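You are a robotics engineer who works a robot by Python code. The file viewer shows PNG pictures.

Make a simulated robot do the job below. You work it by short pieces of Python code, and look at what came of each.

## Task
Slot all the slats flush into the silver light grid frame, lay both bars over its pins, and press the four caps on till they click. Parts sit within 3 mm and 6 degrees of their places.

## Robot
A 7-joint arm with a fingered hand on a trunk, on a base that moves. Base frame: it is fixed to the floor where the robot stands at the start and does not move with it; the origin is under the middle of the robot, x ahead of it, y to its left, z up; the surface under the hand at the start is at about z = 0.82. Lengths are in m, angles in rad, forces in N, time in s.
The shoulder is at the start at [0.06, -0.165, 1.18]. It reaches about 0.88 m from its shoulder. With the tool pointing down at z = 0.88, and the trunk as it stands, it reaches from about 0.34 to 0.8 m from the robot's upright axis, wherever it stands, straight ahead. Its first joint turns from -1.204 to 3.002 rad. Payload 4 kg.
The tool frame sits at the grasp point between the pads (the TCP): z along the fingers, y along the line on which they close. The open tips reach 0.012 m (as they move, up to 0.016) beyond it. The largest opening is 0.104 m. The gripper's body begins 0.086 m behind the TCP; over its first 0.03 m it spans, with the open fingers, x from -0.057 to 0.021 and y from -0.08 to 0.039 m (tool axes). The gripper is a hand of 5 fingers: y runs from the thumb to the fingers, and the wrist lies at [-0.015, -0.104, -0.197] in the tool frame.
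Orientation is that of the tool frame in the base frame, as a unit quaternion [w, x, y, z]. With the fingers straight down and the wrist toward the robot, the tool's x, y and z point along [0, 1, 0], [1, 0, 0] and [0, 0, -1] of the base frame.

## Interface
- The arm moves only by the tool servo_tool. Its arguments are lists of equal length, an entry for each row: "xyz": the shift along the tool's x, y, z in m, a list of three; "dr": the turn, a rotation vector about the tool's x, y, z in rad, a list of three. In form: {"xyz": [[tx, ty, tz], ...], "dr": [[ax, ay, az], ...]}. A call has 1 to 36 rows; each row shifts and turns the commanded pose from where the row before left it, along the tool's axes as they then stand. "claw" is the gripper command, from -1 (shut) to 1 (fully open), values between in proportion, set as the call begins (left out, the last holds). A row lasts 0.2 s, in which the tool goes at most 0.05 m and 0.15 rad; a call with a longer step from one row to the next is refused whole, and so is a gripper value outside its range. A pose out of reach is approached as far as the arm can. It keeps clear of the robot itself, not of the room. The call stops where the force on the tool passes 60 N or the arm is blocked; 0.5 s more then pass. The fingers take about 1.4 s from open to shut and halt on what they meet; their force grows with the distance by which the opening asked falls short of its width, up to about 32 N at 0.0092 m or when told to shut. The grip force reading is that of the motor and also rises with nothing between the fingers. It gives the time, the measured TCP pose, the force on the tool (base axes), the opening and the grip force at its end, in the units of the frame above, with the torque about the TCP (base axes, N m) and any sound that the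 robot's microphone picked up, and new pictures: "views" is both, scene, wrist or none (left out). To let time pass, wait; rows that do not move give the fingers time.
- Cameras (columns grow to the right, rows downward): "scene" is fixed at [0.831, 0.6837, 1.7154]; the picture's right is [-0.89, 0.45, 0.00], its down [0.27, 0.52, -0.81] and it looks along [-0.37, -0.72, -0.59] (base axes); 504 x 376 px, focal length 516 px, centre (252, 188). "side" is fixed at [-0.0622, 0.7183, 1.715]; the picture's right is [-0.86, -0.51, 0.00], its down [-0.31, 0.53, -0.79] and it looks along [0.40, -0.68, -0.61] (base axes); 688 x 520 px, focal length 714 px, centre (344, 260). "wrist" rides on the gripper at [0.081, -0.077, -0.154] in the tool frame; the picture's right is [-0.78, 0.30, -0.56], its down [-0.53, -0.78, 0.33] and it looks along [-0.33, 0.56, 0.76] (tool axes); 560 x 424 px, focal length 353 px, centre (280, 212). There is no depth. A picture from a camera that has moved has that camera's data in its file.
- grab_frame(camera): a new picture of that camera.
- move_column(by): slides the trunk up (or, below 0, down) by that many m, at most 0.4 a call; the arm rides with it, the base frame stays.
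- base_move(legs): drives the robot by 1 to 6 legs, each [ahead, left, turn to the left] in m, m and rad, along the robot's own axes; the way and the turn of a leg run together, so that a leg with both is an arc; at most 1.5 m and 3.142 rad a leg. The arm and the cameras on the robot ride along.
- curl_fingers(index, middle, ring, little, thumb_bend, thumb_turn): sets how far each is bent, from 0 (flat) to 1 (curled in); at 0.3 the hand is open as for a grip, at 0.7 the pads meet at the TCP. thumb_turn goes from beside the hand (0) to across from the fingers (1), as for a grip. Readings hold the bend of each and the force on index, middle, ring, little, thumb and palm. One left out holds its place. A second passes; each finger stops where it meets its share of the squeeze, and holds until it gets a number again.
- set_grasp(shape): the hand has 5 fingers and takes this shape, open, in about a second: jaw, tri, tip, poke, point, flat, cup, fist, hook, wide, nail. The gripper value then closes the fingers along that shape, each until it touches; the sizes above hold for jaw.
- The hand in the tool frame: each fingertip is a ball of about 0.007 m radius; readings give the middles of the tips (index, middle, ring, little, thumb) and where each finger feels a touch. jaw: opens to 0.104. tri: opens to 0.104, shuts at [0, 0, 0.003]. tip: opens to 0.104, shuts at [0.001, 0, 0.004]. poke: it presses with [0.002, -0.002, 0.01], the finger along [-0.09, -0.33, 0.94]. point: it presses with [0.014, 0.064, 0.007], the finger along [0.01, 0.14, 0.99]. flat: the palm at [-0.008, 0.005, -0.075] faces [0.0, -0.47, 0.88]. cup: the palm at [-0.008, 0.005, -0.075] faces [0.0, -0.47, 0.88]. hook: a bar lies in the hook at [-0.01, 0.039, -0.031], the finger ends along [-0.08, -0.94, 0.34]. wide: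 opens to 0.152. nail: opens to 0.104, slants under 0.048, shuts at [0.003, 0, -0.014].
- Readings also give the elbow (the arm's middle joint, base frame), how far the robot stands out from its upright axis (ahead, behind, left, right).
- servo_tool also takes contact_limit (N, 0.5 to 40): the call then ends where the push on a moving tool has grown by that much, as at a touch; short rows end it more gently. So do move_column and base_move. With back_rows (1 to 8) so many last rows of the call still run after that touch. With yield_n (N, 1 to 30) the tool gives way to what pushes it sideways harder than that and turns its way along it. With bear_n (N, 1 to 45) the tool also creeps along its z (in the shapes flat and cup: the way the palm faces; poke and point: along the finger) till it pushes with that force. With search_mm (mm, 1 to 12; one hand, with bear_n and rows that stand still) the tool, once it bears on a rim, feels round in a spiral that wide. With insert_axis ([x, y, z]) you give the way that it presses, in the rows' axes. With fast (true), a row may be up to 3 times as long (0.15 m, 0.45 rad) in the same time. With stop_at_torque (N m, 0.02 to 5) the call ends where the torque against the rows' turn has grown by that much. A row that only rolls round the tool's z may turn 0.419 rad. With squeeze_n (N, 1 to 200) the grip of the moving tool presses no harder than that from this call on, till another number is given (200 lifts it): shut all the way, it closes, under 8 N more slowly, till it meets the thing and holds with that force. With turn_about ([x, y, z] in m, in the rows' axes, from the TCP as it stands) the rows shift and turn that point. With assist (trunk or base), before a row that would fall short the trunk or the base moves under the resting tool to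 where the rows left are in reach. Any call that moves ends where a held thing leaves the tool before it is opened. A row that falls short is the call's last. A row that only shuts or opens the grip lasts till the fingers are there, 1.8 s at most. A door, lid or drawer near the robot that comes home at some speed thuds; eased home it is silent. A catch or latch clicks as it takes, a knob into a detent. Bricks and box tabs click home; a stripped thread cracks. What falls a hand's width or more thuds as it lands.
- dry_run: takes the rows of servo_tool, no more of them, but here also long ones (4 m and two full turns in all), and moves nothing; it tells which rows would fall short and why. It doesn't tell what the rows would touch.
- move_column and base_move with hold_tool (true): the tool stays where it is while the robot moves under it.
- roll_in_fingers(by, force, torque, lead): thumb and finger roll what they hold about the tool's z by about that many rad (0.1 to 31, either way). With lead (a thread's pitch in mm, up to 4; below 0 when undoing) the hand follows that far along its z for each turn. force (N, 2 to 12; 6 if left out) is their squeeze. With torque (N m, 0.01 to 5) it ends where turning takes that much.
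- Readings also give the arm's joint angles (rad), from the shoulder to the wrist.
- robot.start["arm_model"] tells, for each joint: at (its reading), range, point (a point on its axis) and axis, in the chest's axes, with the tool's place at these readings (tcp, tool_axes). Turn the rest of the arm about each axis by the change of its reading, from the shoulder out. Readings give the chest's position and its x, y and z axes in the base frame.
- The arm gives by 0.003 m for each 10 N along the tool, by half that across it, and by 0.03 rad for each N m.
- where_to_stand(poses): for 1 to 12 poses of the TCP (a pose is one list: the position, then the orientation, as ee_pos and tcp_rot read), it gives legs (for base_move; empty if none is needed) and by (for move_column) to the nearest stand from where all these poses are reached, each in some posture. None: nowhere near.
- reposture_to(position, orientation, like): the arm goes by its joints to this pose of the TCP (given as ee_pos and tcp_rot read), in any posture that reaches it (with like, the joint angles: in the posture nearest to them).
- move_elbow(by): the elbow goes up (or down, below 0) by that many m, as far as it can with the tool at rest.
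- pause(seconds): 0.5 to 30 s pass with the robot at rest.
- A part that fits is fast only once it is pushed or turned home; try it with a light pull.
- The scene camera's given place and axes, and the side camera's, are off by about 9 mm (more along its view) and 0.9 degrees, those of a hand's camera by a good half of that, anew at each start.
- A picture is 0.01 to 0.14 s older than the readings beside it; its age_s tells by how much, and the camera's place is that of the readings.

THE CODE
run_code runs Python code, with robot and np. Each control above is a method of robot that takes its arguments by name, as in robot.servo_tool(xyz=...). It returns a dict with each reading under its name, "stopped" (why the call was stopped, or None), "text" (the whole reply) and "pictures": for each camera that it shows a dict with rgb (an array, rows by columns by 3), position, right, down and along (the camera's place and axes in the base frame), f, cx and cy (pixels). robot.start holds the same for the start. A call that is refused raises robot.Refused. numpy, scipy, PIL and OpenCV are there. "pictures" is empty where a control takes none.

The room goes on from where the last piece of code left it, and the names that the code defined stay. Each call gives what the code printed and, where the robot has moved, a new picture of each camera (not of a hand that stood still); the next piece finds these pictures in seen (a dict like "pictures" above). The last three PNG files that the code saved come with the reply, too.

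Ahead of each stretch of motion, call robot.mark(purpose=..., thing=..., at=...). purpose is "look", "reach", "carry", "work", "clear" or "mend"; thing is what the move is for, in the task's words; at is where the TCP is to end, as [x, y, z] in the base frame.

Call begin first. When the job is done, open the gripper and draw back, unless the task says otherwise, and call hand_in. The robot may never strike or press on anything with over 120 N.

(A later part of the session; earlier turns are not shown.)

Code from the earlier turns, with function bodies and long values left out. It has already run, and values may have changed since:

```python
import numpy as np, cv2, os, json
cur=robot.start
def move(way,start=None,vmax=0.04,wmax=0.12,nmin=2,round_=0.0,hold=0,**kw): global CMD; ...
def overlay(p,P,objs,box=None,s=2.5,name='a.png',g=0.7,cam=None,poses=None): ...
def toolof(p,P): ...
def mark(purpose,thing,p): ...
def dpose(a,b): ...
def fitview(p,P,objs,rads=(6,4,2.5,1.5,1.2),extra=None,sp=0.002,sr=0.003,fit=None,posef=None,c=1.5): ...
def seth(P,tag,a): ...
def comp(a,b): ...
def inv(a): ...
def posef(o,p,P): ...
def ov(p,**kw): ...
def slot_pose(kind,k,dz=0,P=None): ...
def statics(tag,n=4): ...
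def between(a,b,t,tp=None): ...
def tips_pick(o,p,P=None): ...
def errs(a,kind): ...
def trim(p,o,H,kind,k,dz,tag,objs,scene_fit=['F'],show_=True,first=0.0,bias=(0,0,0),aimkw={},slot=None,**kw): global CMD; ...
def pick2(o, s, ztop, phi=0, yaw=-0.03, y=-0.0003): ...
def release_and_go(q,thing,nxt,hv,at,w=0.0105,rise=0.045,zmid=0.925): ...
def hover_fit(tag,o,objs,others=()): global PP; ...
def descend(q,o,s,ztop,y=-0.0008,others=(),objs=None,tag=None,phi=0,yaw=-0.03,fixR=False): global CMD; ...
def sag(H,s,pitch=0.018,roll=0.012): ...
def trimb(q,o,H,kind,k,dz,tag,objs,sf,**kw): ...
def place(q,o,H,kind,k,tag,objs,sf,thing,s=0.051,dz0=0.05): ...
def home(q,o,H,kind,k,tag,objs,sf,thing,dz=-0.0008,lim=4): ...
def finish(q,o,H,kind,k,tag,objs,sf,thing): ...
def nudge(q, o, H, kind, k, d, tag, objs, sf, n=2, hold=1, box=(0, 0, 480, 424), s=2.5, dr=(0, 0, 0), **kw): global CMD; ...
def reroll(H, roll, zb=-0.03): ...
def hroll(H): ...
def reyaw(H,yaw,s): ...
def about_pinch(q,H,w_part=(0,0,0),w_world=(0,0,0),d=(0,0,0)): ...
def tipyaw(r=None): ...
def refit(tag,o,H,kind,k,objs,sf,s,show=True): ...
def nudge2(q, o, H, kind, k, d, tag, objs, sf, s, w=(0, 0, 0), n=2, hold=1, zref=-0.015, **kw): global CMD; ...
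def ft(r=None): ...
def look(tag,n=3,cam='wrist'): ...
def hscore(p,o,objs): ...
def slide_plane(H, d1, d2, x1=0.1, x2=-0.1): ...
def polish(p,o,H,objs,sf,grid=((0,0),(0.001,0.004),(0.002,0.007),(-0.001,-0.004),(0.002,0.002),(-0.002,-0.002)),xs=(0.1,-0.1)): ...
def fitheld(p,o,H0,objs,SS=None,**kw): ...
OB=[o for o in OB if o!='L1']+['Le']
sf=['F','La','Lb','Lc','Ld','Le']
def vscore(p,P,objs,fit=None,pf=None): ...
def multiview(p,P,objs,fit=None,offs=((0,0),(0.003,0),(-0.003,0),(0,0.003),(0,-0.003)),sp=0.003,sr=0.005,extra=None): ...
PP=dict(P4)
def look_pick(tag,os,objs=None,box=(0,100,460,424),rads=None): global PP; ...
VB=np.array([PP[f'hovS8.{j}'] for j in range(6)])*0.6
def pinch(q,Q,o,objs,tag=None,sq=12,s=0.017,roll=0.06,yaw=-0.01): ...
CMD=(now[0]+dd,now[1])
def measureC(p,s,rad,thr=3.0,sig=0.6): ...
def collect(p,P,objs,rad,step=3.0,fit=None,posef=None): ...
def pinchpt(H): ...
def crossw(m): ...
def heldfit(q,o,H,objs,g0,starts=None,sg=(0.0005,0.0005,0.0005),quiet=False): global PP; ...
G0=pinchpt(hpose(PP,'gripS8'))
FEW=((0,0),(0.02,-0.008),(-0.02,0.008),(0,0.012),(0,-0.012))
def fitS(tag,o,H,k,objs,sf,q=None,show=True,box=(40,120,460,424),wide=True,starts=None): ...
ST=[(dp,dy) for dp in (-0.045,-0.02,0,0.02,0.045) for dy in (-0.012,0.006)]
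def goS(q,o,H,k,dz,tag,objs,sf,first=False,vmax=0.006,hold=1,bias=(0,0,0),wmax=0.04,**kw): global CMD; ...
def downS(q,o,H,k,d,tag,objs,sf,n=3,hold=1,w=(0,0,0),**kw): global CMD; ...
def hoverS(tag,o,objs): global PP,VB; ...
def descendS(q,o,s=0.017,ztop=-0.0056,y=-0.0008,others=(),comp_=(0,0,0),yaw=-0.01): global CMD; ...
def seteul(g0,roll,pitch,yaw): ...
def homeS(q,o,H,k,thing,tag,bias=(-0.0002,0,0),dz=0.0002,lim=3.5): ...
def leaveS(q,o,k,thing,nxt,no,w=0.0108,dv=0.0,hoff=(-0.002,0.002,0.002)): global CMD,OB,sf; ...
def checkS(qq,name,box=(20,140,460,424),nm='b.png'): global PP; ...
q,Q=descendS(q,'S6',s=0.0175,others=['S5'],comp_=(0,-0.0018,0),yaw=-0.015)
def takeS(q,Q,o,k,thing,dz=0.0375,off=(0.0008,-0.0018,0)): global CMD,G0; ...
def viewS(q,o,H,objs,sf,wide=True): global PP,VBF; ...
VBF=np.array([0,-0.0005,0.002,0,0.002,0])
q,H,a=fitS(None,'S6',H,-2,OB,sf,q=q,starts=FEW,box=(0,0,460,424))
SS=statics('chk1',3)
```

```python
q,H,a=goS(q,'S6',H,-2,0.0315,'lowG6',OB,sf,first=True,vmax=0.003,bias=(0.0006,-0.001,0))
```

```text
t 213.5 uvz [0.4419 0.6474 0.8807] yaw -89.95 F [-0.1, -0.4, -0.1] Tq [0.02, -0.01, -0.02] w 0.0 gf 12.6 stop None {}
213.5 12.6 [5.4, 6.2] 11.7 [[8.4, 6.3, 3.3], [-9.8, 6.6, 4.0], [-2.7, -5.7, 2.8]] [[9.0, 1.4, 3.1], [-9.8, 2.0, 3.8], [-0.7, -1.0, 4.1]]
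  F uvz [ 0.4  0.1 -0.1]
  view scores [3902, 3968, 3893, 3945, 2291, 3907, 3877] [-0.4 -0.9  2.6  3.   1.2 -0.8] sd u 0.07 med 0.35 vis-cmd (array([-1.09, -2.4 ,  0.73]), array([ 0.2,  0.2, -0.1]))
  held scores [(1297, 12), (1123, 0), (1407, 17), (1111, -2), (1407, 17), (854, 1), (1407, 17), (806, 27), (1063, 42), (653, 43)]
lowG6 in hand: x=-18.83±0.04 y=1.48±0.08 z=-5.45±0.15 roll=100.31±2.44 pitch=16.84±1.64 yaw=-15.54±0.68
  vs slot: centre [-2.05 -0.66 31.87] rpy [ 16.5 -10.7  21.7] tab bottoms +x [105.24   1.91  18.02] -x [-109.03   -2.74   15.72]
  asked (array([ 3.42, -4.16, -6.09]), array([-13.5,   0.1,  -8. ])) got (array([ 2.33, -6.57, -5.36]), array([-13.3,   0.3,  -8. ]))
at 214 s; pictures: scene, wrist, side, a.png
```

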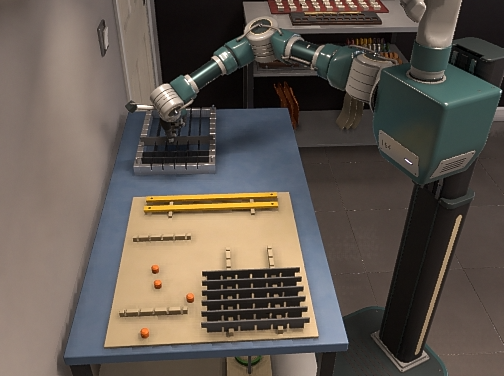

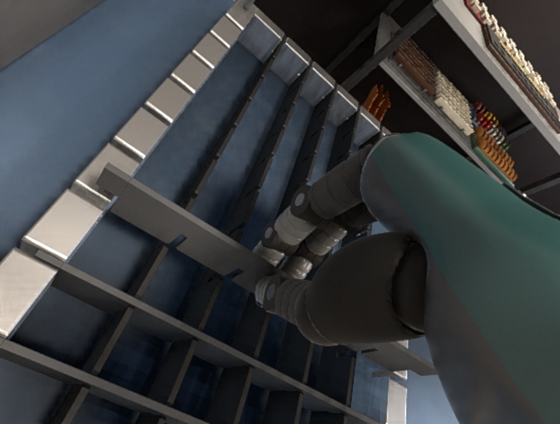

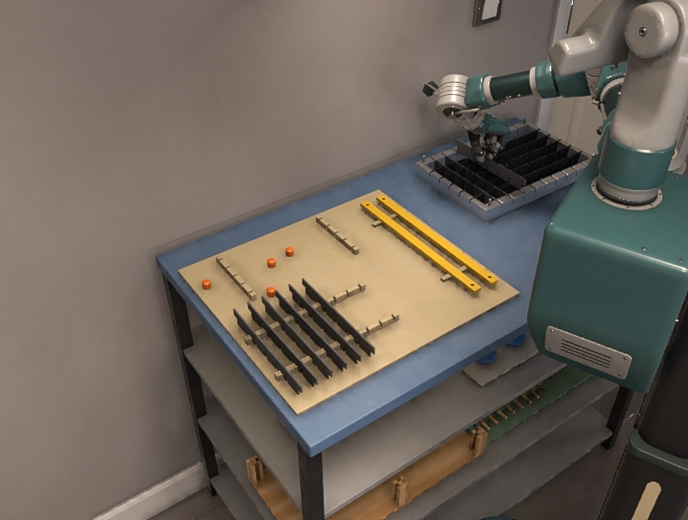

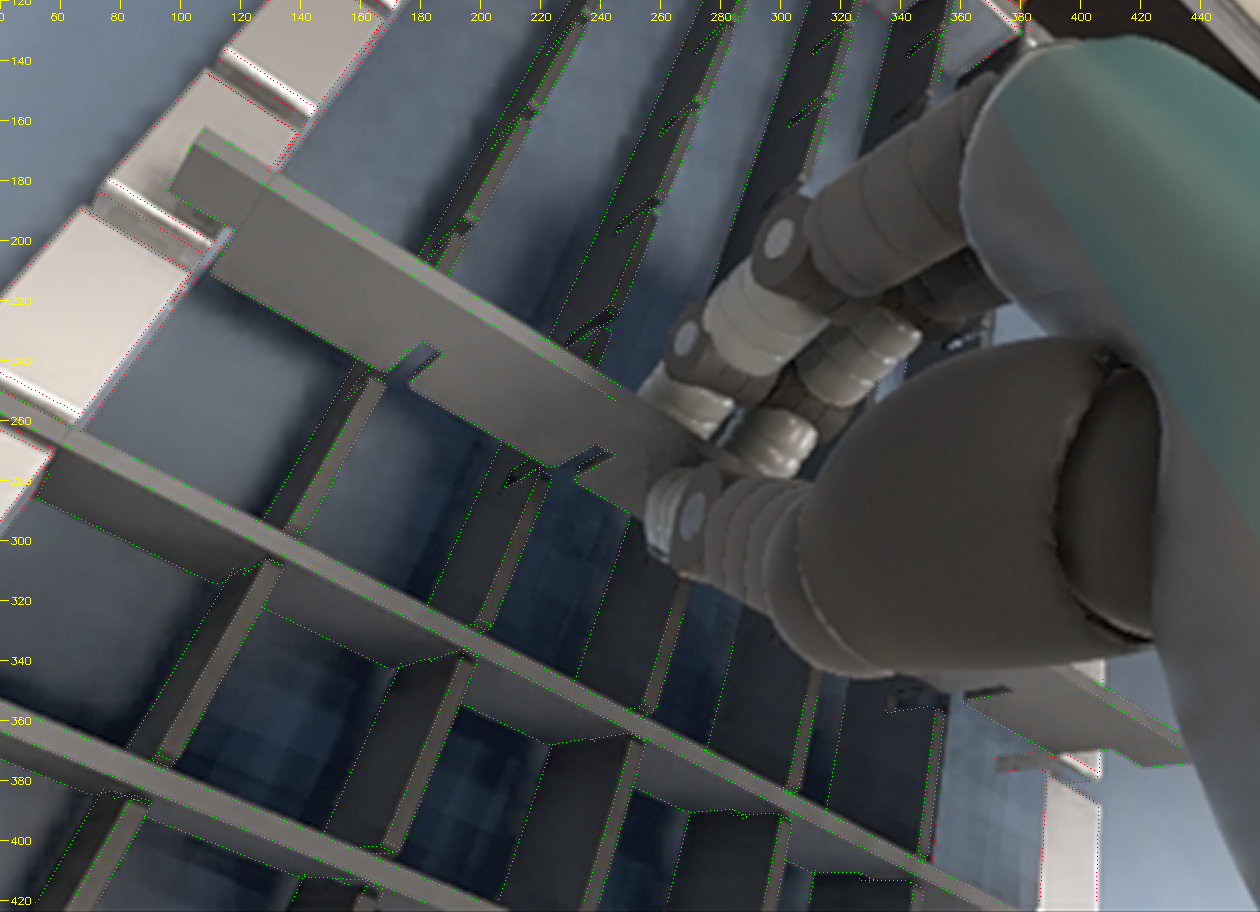

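```python
q,H,a=goS(q,'S6',H,-2,0.0305,'lowG6b',OB,sf,first=True,vmax=0.003,bias=(-0.0004,-0.0003,0))
```

```text
t 214.4 uvz [0.4404 0.6488 0.8768] yaw -91.10 F [-0.5, 0.3, -0.4] Tq [-0.02, 0.0, -0.01] w 0.0 gf 11.5 stop None {}
214.4 11.5 [5.4, 6.1] 11.6 [[8.4, 6.3, 3.3], [-9.8, 6.6, 4.0], [-2.7, -5.7, 2.8]] [[8.9, 2.1, 3.5], [-9.8, 2.4, 4.6], [-0.8, -0.7, 4.7]]
  F uvz [-0.1 -0.6 -0.4]
  view scores [3610, 3686, 3532, 3636, 3570, 3634, 3638] [-0.9 -1.3  3.3  2.4  2.3 -1.3] sd u 0.07 med 0.37 vis-cmd (array([-0.07, -0.15, -0.48]), array([0.4, 0.7, 4.2]))
  held scores [(693, -12), (1361, 19), (1361, 19), (1361, 19), (1361, 19), (1361, 19), (1361, 19), (1361, 19), (1361, 19), (589, 57)]
lowG6b in hand: x=-18.83±0.04 y=1.44±0.08 z=-5.45±0.15 roll=101.68±2.44 pitch=18.75±1.67 yaw=-19.46±0.68
  vs slot: centre [-0.54 -0.52 30.02] rpy [18.6 -2.   8.2] tab bottoms +x [106.65   0.64  15.23] -x [-107.68   -1.12   14.81]
  asked (array([ 0.31,  1.61, -1.57]), array([-10.7,  -0. , -21.7])) got (array([ 0.24,  1.46, -2.05]), array([-10.3,   0.7, -17.5]))
at 214 s; pictures: scene, wrist, side, a.png
```

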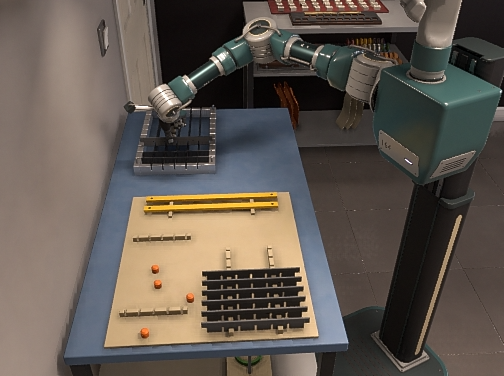

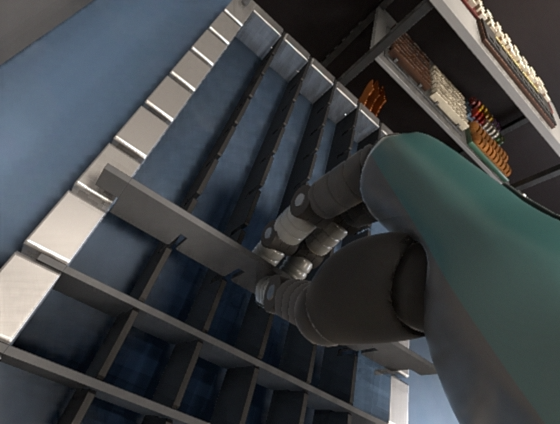

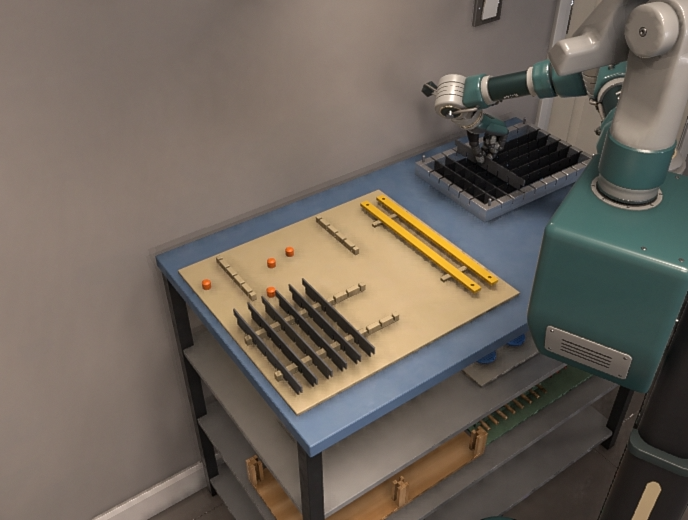

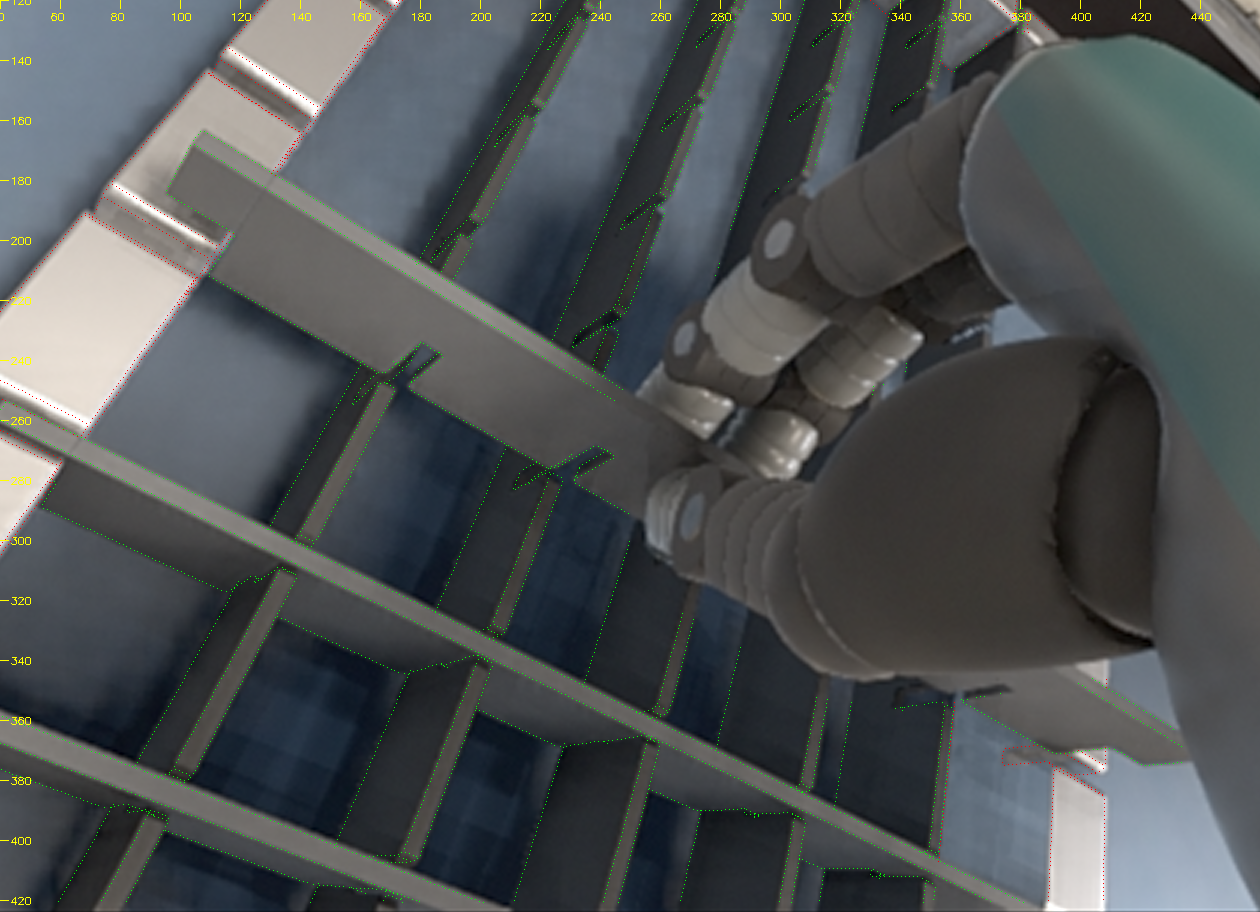

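```python
q,H,a=goS(q,'S6',H,-2,0.0185,'mouthG6',OB,sf,first=True,vmax=0.004,bias=(-0.0001,-0.0003,0),contact_limit=4)
```

```text
t 216.0 uvz [0.4401 0.649  0.867 ] yaw -91.45 F [-0.4, 0.4, 0.3] Tq [0.0, 0.02, -0.04] w 0.0 gf 12.2 stop None {}
216.0 12.2 [5.5, 6.3] 11.6 [[8.4, 6.3, 3.3], [-9.8, 6.6, 4.0], [-2.7, -5.7, 2.8]] [[9.0, 2.1, 3.4], [-9.0, 1.5, 4.3], [-1.4, -0.8, 4.2]]
  F uvz [-0.2 -0.5  0.3]
  view scores [2146, 3584, 3371, 3570, 2342, 3570, 2023] [-1.1 -0.3  2.5  2.   0.4 -0.3] sd u 0.06 med 0.42 vis-cmd (array([-1.35, -0.3 , -0.14]), array([-0.9,  0.7, -1. ]))
  held scores [(474, -31), (1281, 19), (498, -36), (1281, 19), (1281, 19), (1281, 19), (1281, 20), (1281, 19), (1281, 20), (959, 46)]
mouthG6 in hand: x=-18.87±0.04 y=1.47±0.09 z=-5.40±0.16 roll=101.71±2.52 pitch=19.53±1.71 yaw=-19.19±0.71
  vs slot: centre [-0.48  0.75 18.33] rpy [19.3 -1.9 -1.2] tab bottoms +x [106.72   0.91   3.53] -x [-107.62    1.17    3.13]
  asked (array([  0.23,   0.43, -11.52]), array([ 0. ,  0. , -8.2])) got (array([ -1.11,   0.13, -11.65]), array([-0.9,  0.7, -9.2]))
at 216 s; pictures: scene, wrist, side, a.png
```

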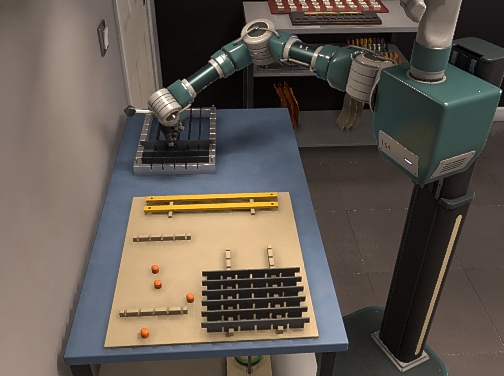

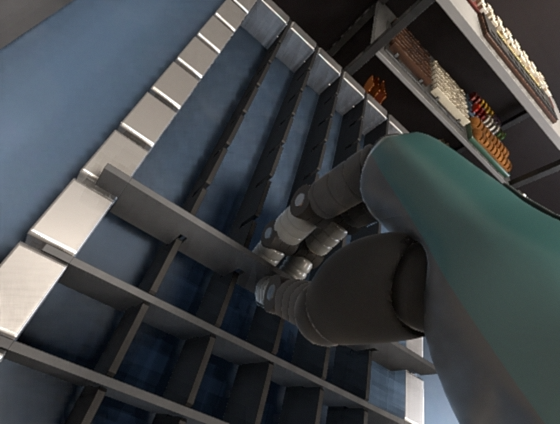

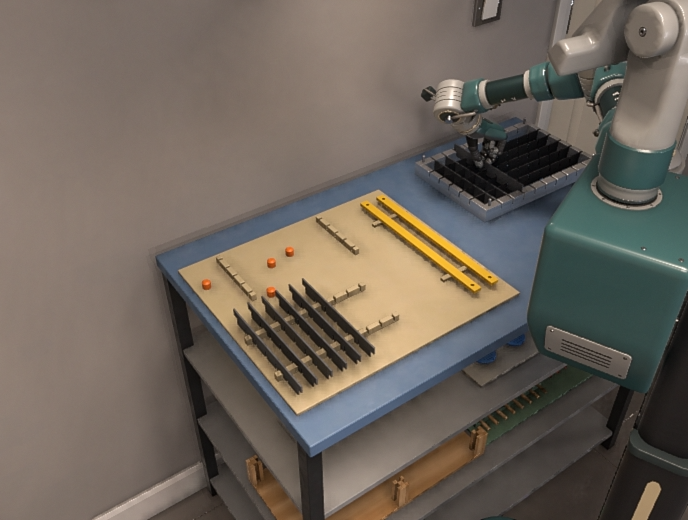

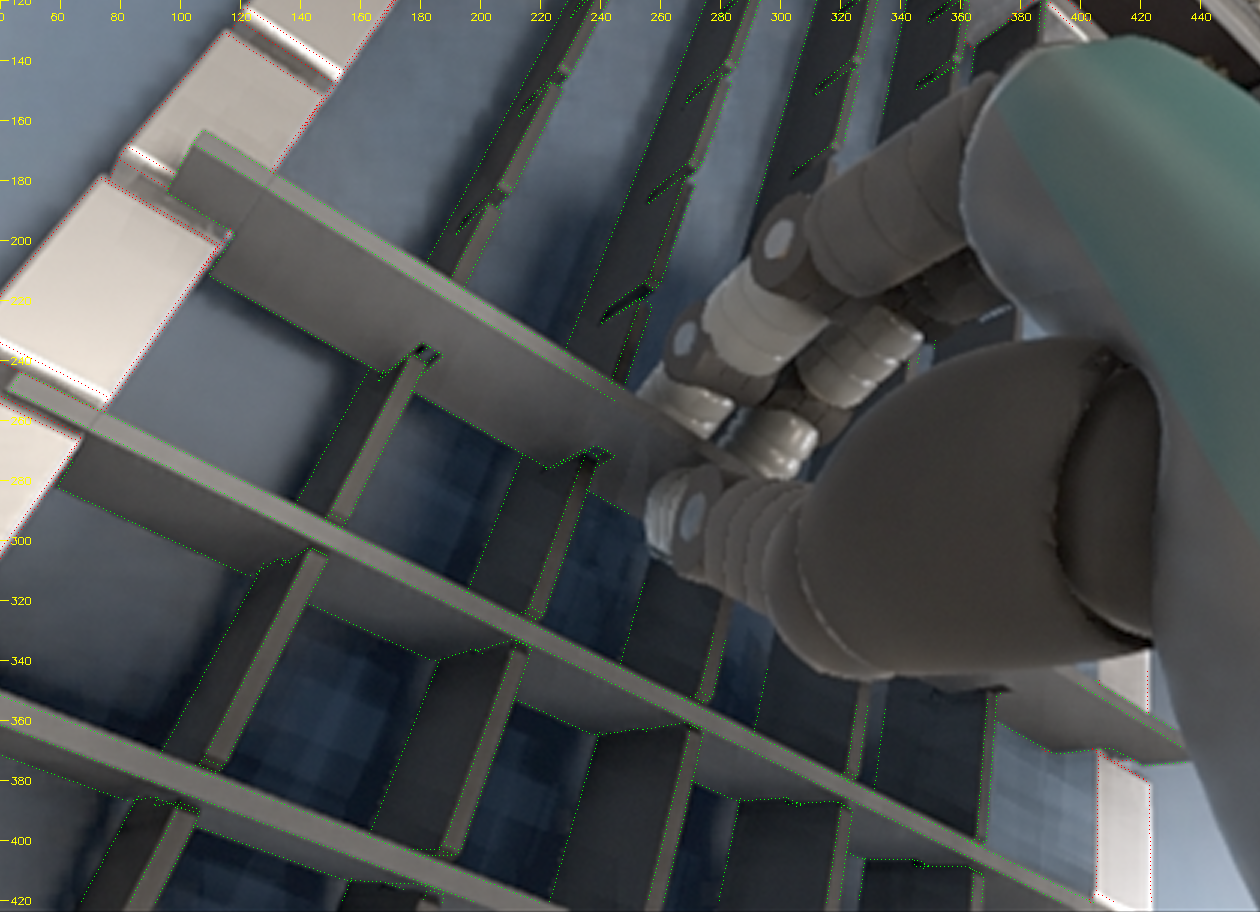

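```python
q,H,a=homeS(q,'S6',H,-2,'third short slat','homeG6',bias=(-0.0002,0,0),dz=0.0008,lim=5)
```

```text
t 217.8 uvz [0.4413 0.6494 0.8493] yaw -91.68 F [-2.2, 1.0, 1.8] Tq [-0.06, -0.03, -0.02] w 0.0 gf 12.1 stop None {}
217.8 12.1 [8.8, 6.3] 12.1 [[8.2, 6.2, 4.0], [-9.4, 6.0, 3.7], [-2.4, -7.8, 3.0]] [[10.1, 4.2, 1.1], [-9.5, 1.4, 3.9], [-1.6, -2.5, 3.8]]
  F uvz [-0.  -2.4  1.8]
  view scores [3134, 3124, 3072, 3247, 2058, 3232, 3133] [-0.2 -0.6  2.2  2.5  2.8  0. ] sd u 0.05 med 0.44 vis-cmd (array([ 0.76, -0.26,  0.55]), array([ 0.3, -0.6, -0.4]))
  held scores [(301, -83), (613, 10), (614, 12), (761, 26), (650, 56), (761, 26), (739, 68), (756, 26), (740, 68), (328, 77)]
homeG6 in hand: x=-19.08±0.06 y=0.95±0.13 z=-5.03±0.25 roll=92.77±3.48 pitch=26.00±2.35 yaw=-19.54±1.11
  vs slot: centre [-0.7  -0.55  0.93] rpy [ 9.7 -8.6 -0.8] tab bottoms +x [106.6   -0.49 -13.14] -x [-107.74   -0.32  -14.99]
  asked (array([  1.08,   0.26, -17.53]), array([ 0., -0.,  0.])) got (array([ 1.840e+00, -1.000e-02, -1.698e+01]), array([ 0.3, -0.6, -0.4]))
at 218 s; pictures: scene, wrist, side, a.png
```

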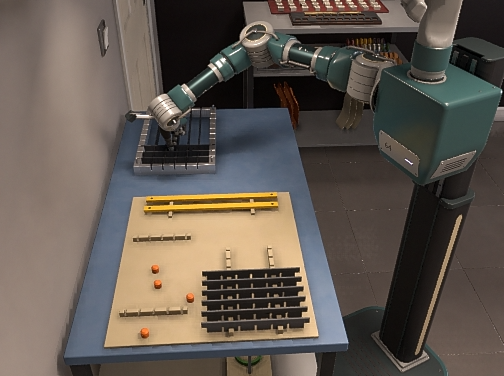

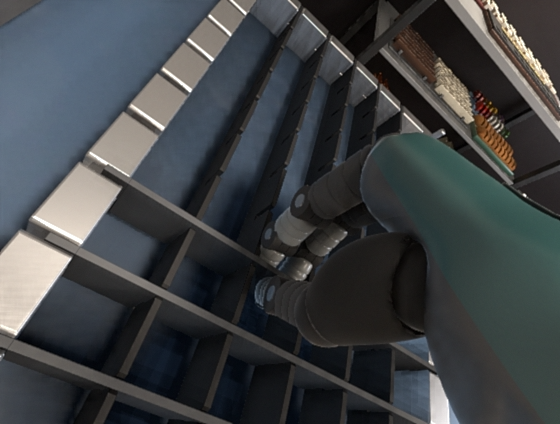

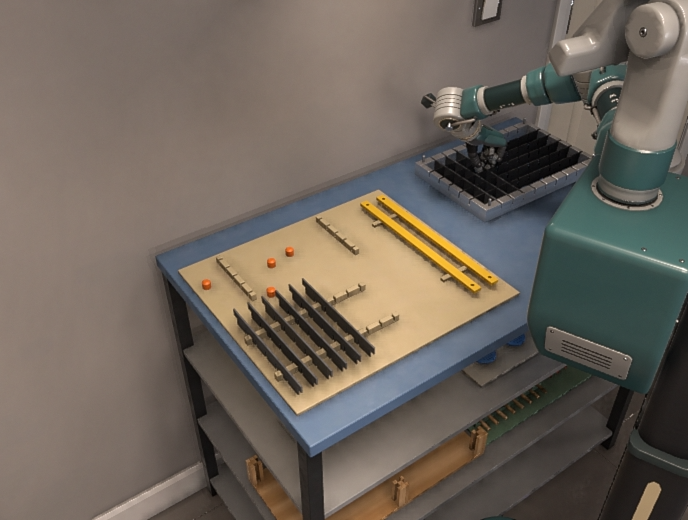

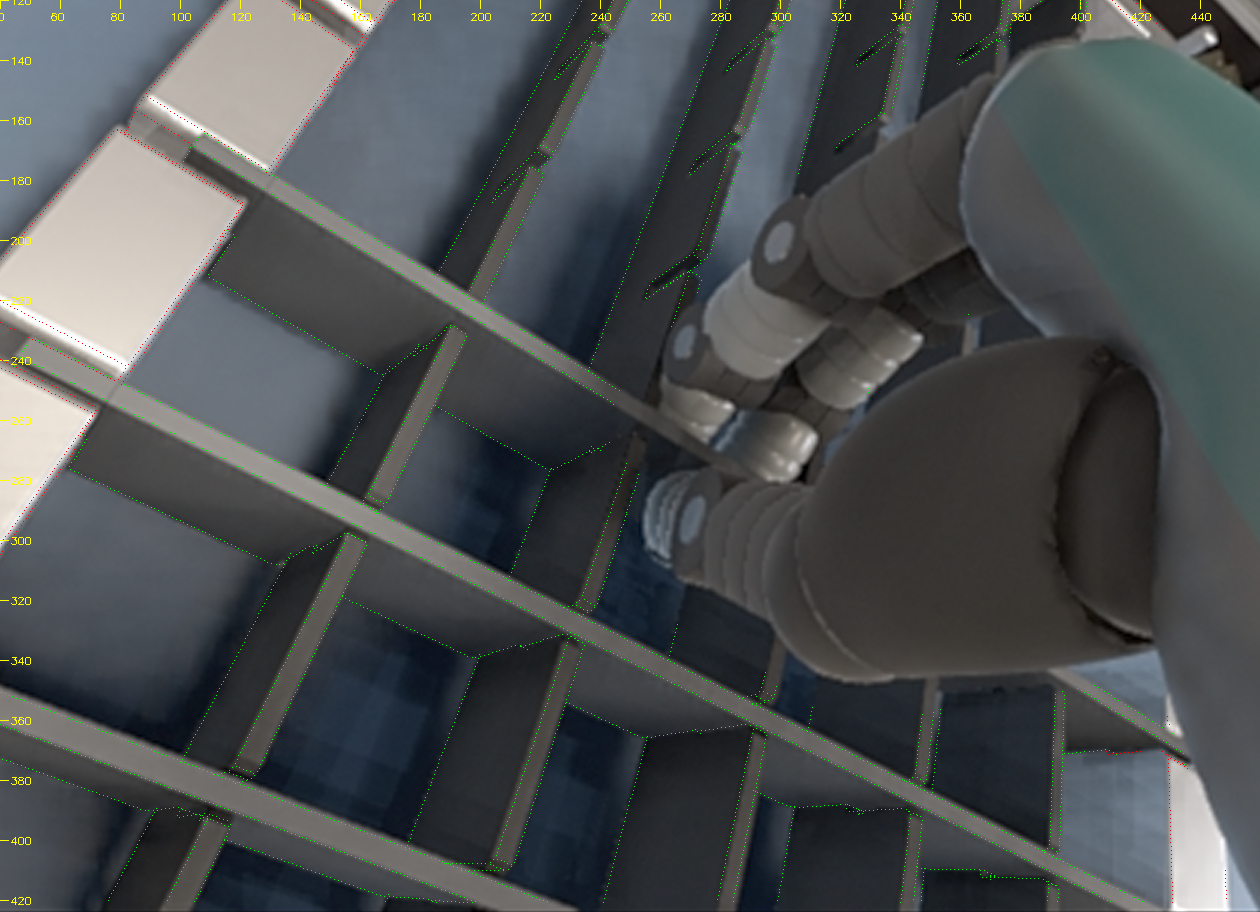

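```python
r,qq=leaveS(q,'S6',-2,'third short slat','fourth short slat','S5',dv=-0.0007,hoff=(-0.003,0.004,0.002))
q=hoverS('hovS5','S5',OB);checkS(qq,'Sf2')
```

```text
t 219.3 uvz [0.4401 0.6502 0.849 ] yaw -91.45 F [-1.4, 1.9, -0.3] Tq [-0.04, 0.01, -0.02] w 0.0138 gf 0.1 stop None {}
219.3 0.1 [2.6, 0.1] 0.0 [[9.4, 15.0, 4.3], [-9.4, 11.4, 4.3], [0.1, -14.5, 3.6]] [[14.9, 21.6, -4.0]]
t 220.7 uvz [0.4413 0.6497 0.8894] yaw -91.45 F [-0.4, -0.5, -0.1] Tq [0.0, 0.02, 0.01] w 0.0124 gf 0.0 stop None {}
t 224.9 uvz [-0.1166  0.449   0.8781] yaw -90.52 F [0.2, 0.4, -0.1] Tq [-0.03, 0.04, -0.01] w 0.0123 gf 0.1 stop None {}
[1.658, 0.096, -2.03, 1.41, -1.337, 1.792, 0.096] 0.0123
  view scores [3010, 3251, 1649, 3010, 3010]
  S5 moved du 0.06 dv -0.21 dyaw 0.7 roll -4.0 n [80]
view [ 5.6 -3.1 -1.5 -0.4  3.4 -1.5] vis-cmd (array([ 5.55, -1.47, -5.05]), array([-4.9, -5.7, -3.1])) med 0.12
[[ 28.4  15.   13.8]
 [ 10.1  14.1  13.8]
 [ 20.1 -11.7  14.3]]
   Sf2 top edge offset px (+ = higher) at 0.06 0.12 1.15 106
   Sf2 top edge offset px (+ = higher) at 0.02 0.06 0.94 69
   Sf2 top edge offset px (+ = higher) at -0.12 -0.02 0.36 27
at 225 s; pictures: scene, wrist, side, a.png, b.png
```

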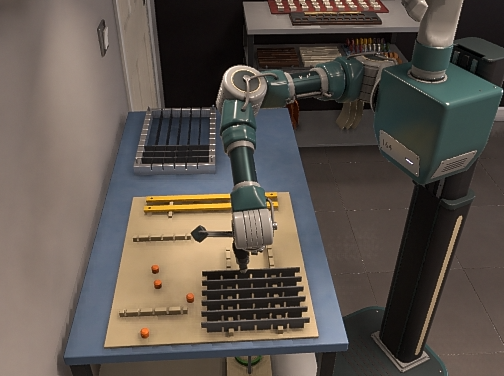

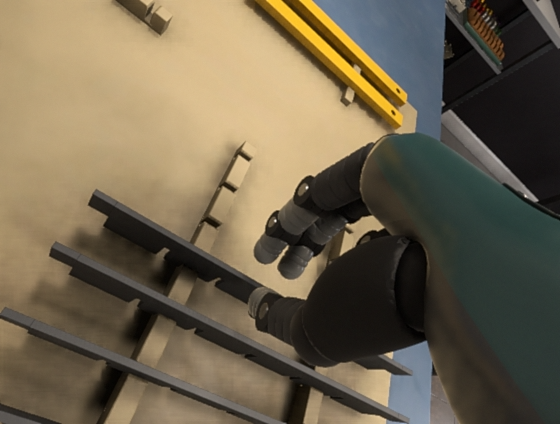

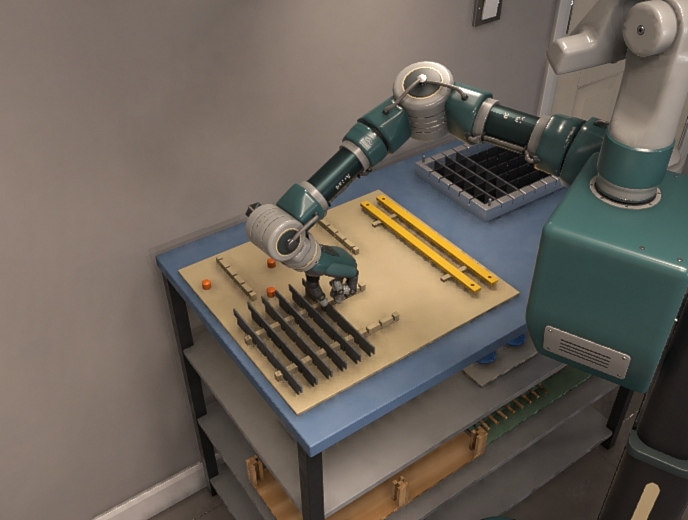

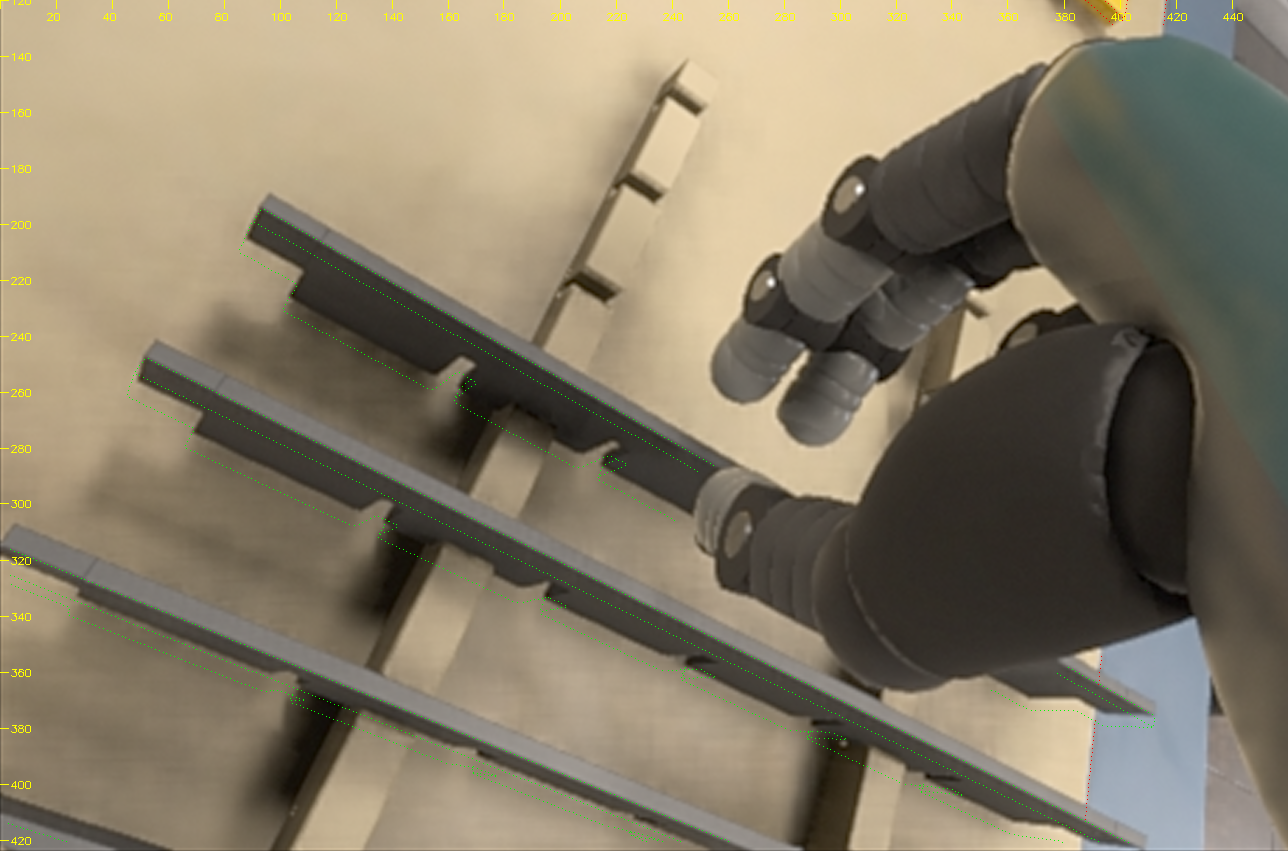

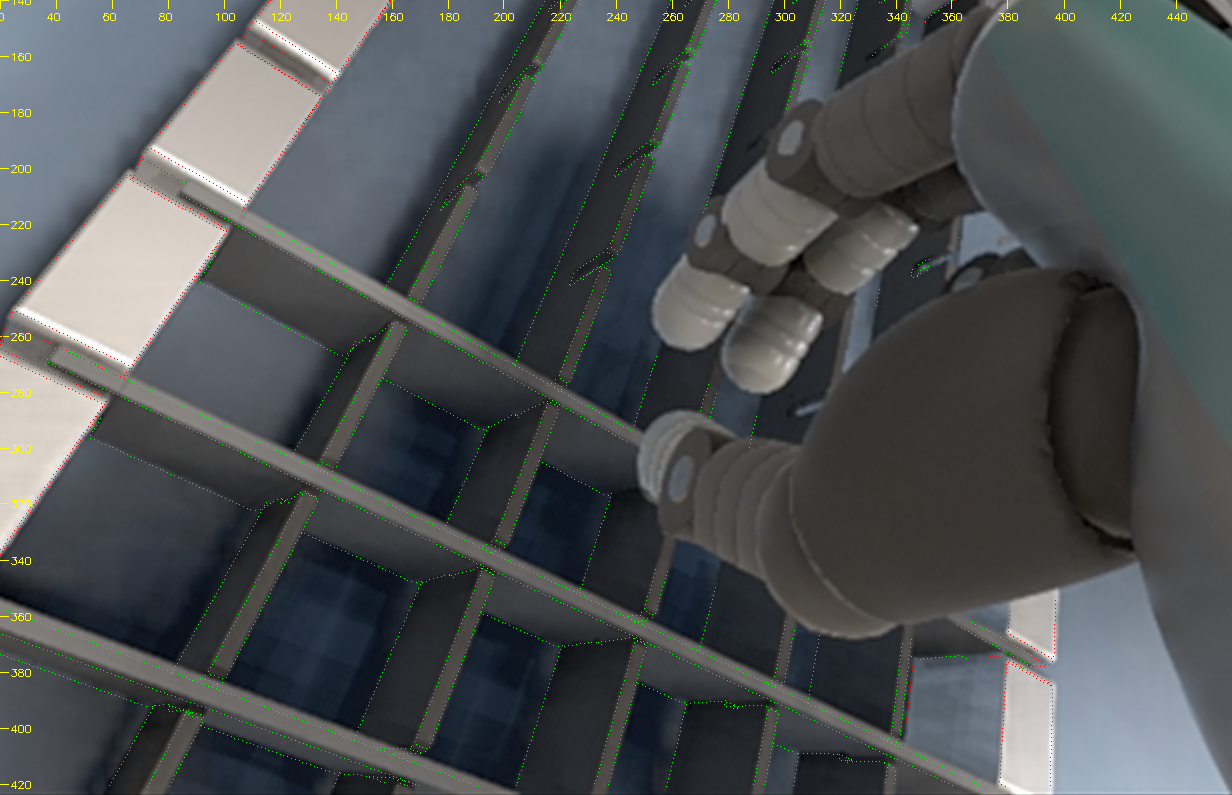

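```python
for k in range(6):
    PP[f'S{k}.u']=-0.02657-0.0290*(8-k);PP[f'S{k}.v']=0.42822-0.00017*(8-k)-0.0001;PP[f'S{k}.a']=1.5775;PP[f'S{k}.z']=0;PP[f'S{k}.r']=0
_mv0=multiview
def multiview(p,P,objs,fit=None,**kw):
    p['colour']=[o for o in objs if o[0]=='S'];P=_mv0(p,P,objs,fit=fit,**kw);p['colour']=[];return P
def hoverS(tag,o,objs,q=None):
    global PP,VB
    q=q or look(tag);PP=multiview(q,PP,objs,sp=0.003,sr=0.004);v=np.array([PP[f'{tag}.{j}'] for j in range(6)]);VB=0.7*VB+0.3*v
    ex={o+'.u':(PP[o+'.u'],0.0007),o+'.v':(PP[o+'.v'],0.001),o+'.a':(PP[o+'.a'],0.005),o+'.r':(0,0.05)}
    Q,sd,ms,r_=fitview(q,PP,objs,rads=(1.5,1.2),extra=ex,sp=0.003,sr=0.004)
    print(' ',o,'moved du %.2f dv %.2f dyaw %.1f roll %.1f'%tuple(1000*x for x in(Q[o+'.u']-PP[o+'.u'],Q[o+'.v']-PP[o+'.v'],Q[o+'.a']-PP[o+'.a'],Q[o+'.r'])),'n',[len(m['E']) for m in ms if m['o']==o])
    PP=Q;PP[o+'.r']=0;print('view',np.round(v*1000,1),'vis-cmd',dpose(toolof(q,PP),CMD),'med',np.round(np.median(np.abs(r_)),2));print(tips_pick(o,q))
    overlay(q,PP,objs,box=(0,120,460,424),s=2.8,name='a.png');return q
VB=np.array([0.0015,-0.003,-0.002,0.001,-0.004,0])
q=hoverS('hovS5','S5',OB,q=q)
```

```text
view scores [2563, 2405, 2077, 2563, 2563]
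  S5 moved du 0.08 dv -0.01 dyaw -0.6 roll 3.0 n [135]
view [ 2.  -4.2 -1.6  2.3 -1.2 -1. ] vis-cmd (array([ 2.49, -2.08, -5.1 ]), array([ -1.1, -11.5,  -2.9])) med 0.23
[[ 27.7  11.9  13.8]
 [  9.4  11.   13.7]
 [ 19.4 -14.7  14.1]]
at 225 s; pictures: a.png
```

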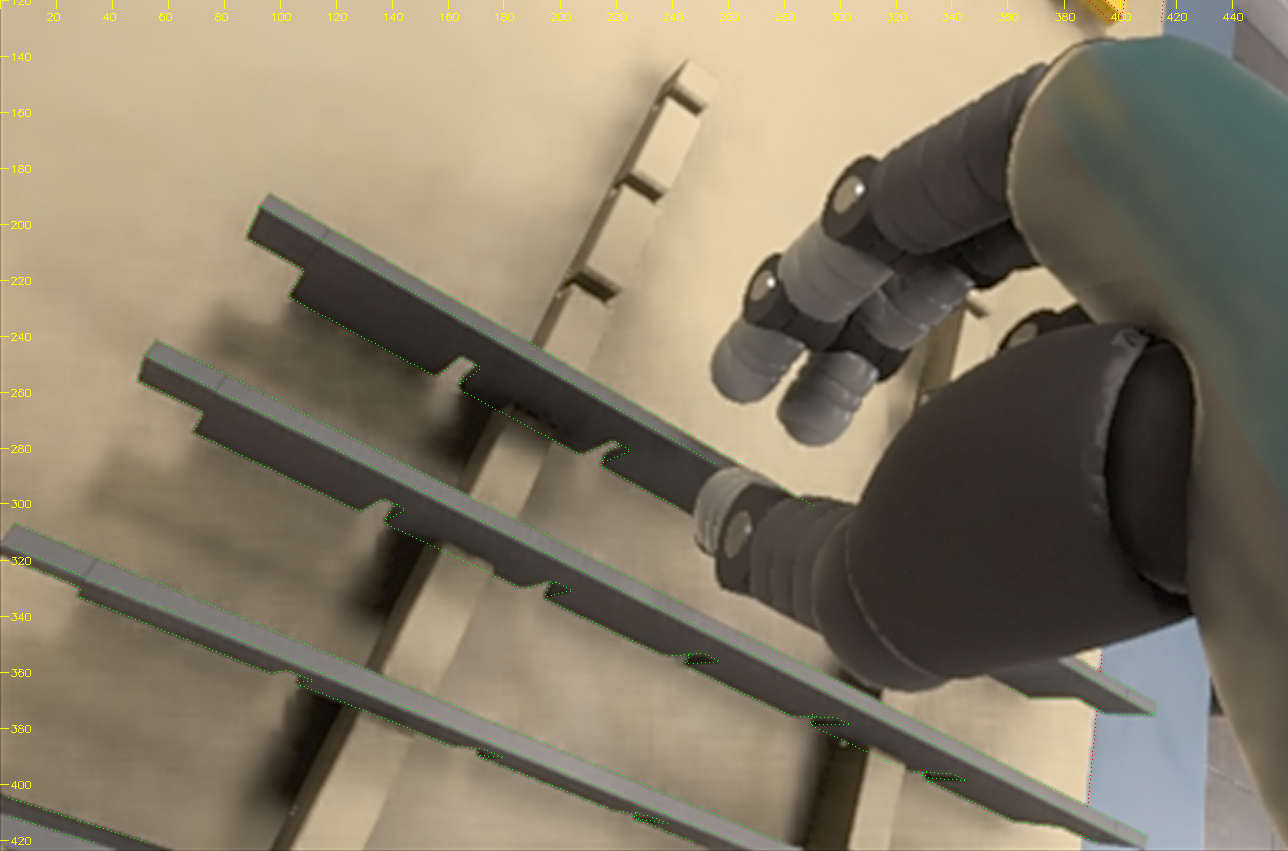

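```python
q,Q=descendS(q,'S5',s=0.0172,others=['S4'],comp_=(-0.0004,-0.0008,0),yaw=-0.015)
```

```text
t 226.7 uvz [-0.1162  0.4463  0.854 ] yaw -90.52 F [-0.2, -1.1, 0.3] Tq [-0.02, -0.05, 0.01] w 0.0123 gf 0.0 stop None {}
  view scores [1424, 2456, 1458, 2456, 2242]
vis-cmd (array([ 0.59,  1.21, -1.09]), array([ 0.4, -0.4,  1.1])) view [3.2, -2.6, -1.9, 3.3, -3.3, -0.8] med 0.19
  S5 moved du 0.10 dv -0.01 dyaw 0.4 roll 6.4
  S4 moved du 0.04 dv -0.05 dyaw 0.4 roll 3.2
[[ 26.3  13.1 -10.8]
 [  8.   12.2 -10.9]
 [ 18.  -13.6 -10.5]]
  asked (array([  0.67,  -2.63, -23.5 ]), array([0., 0., 0.])) got (array([  1.26,  -1.41, -24.6 ]), array([ 0.4, -0.4,  1.1]))
at 227 s; pictures: scene, wrist, side, a.png
```

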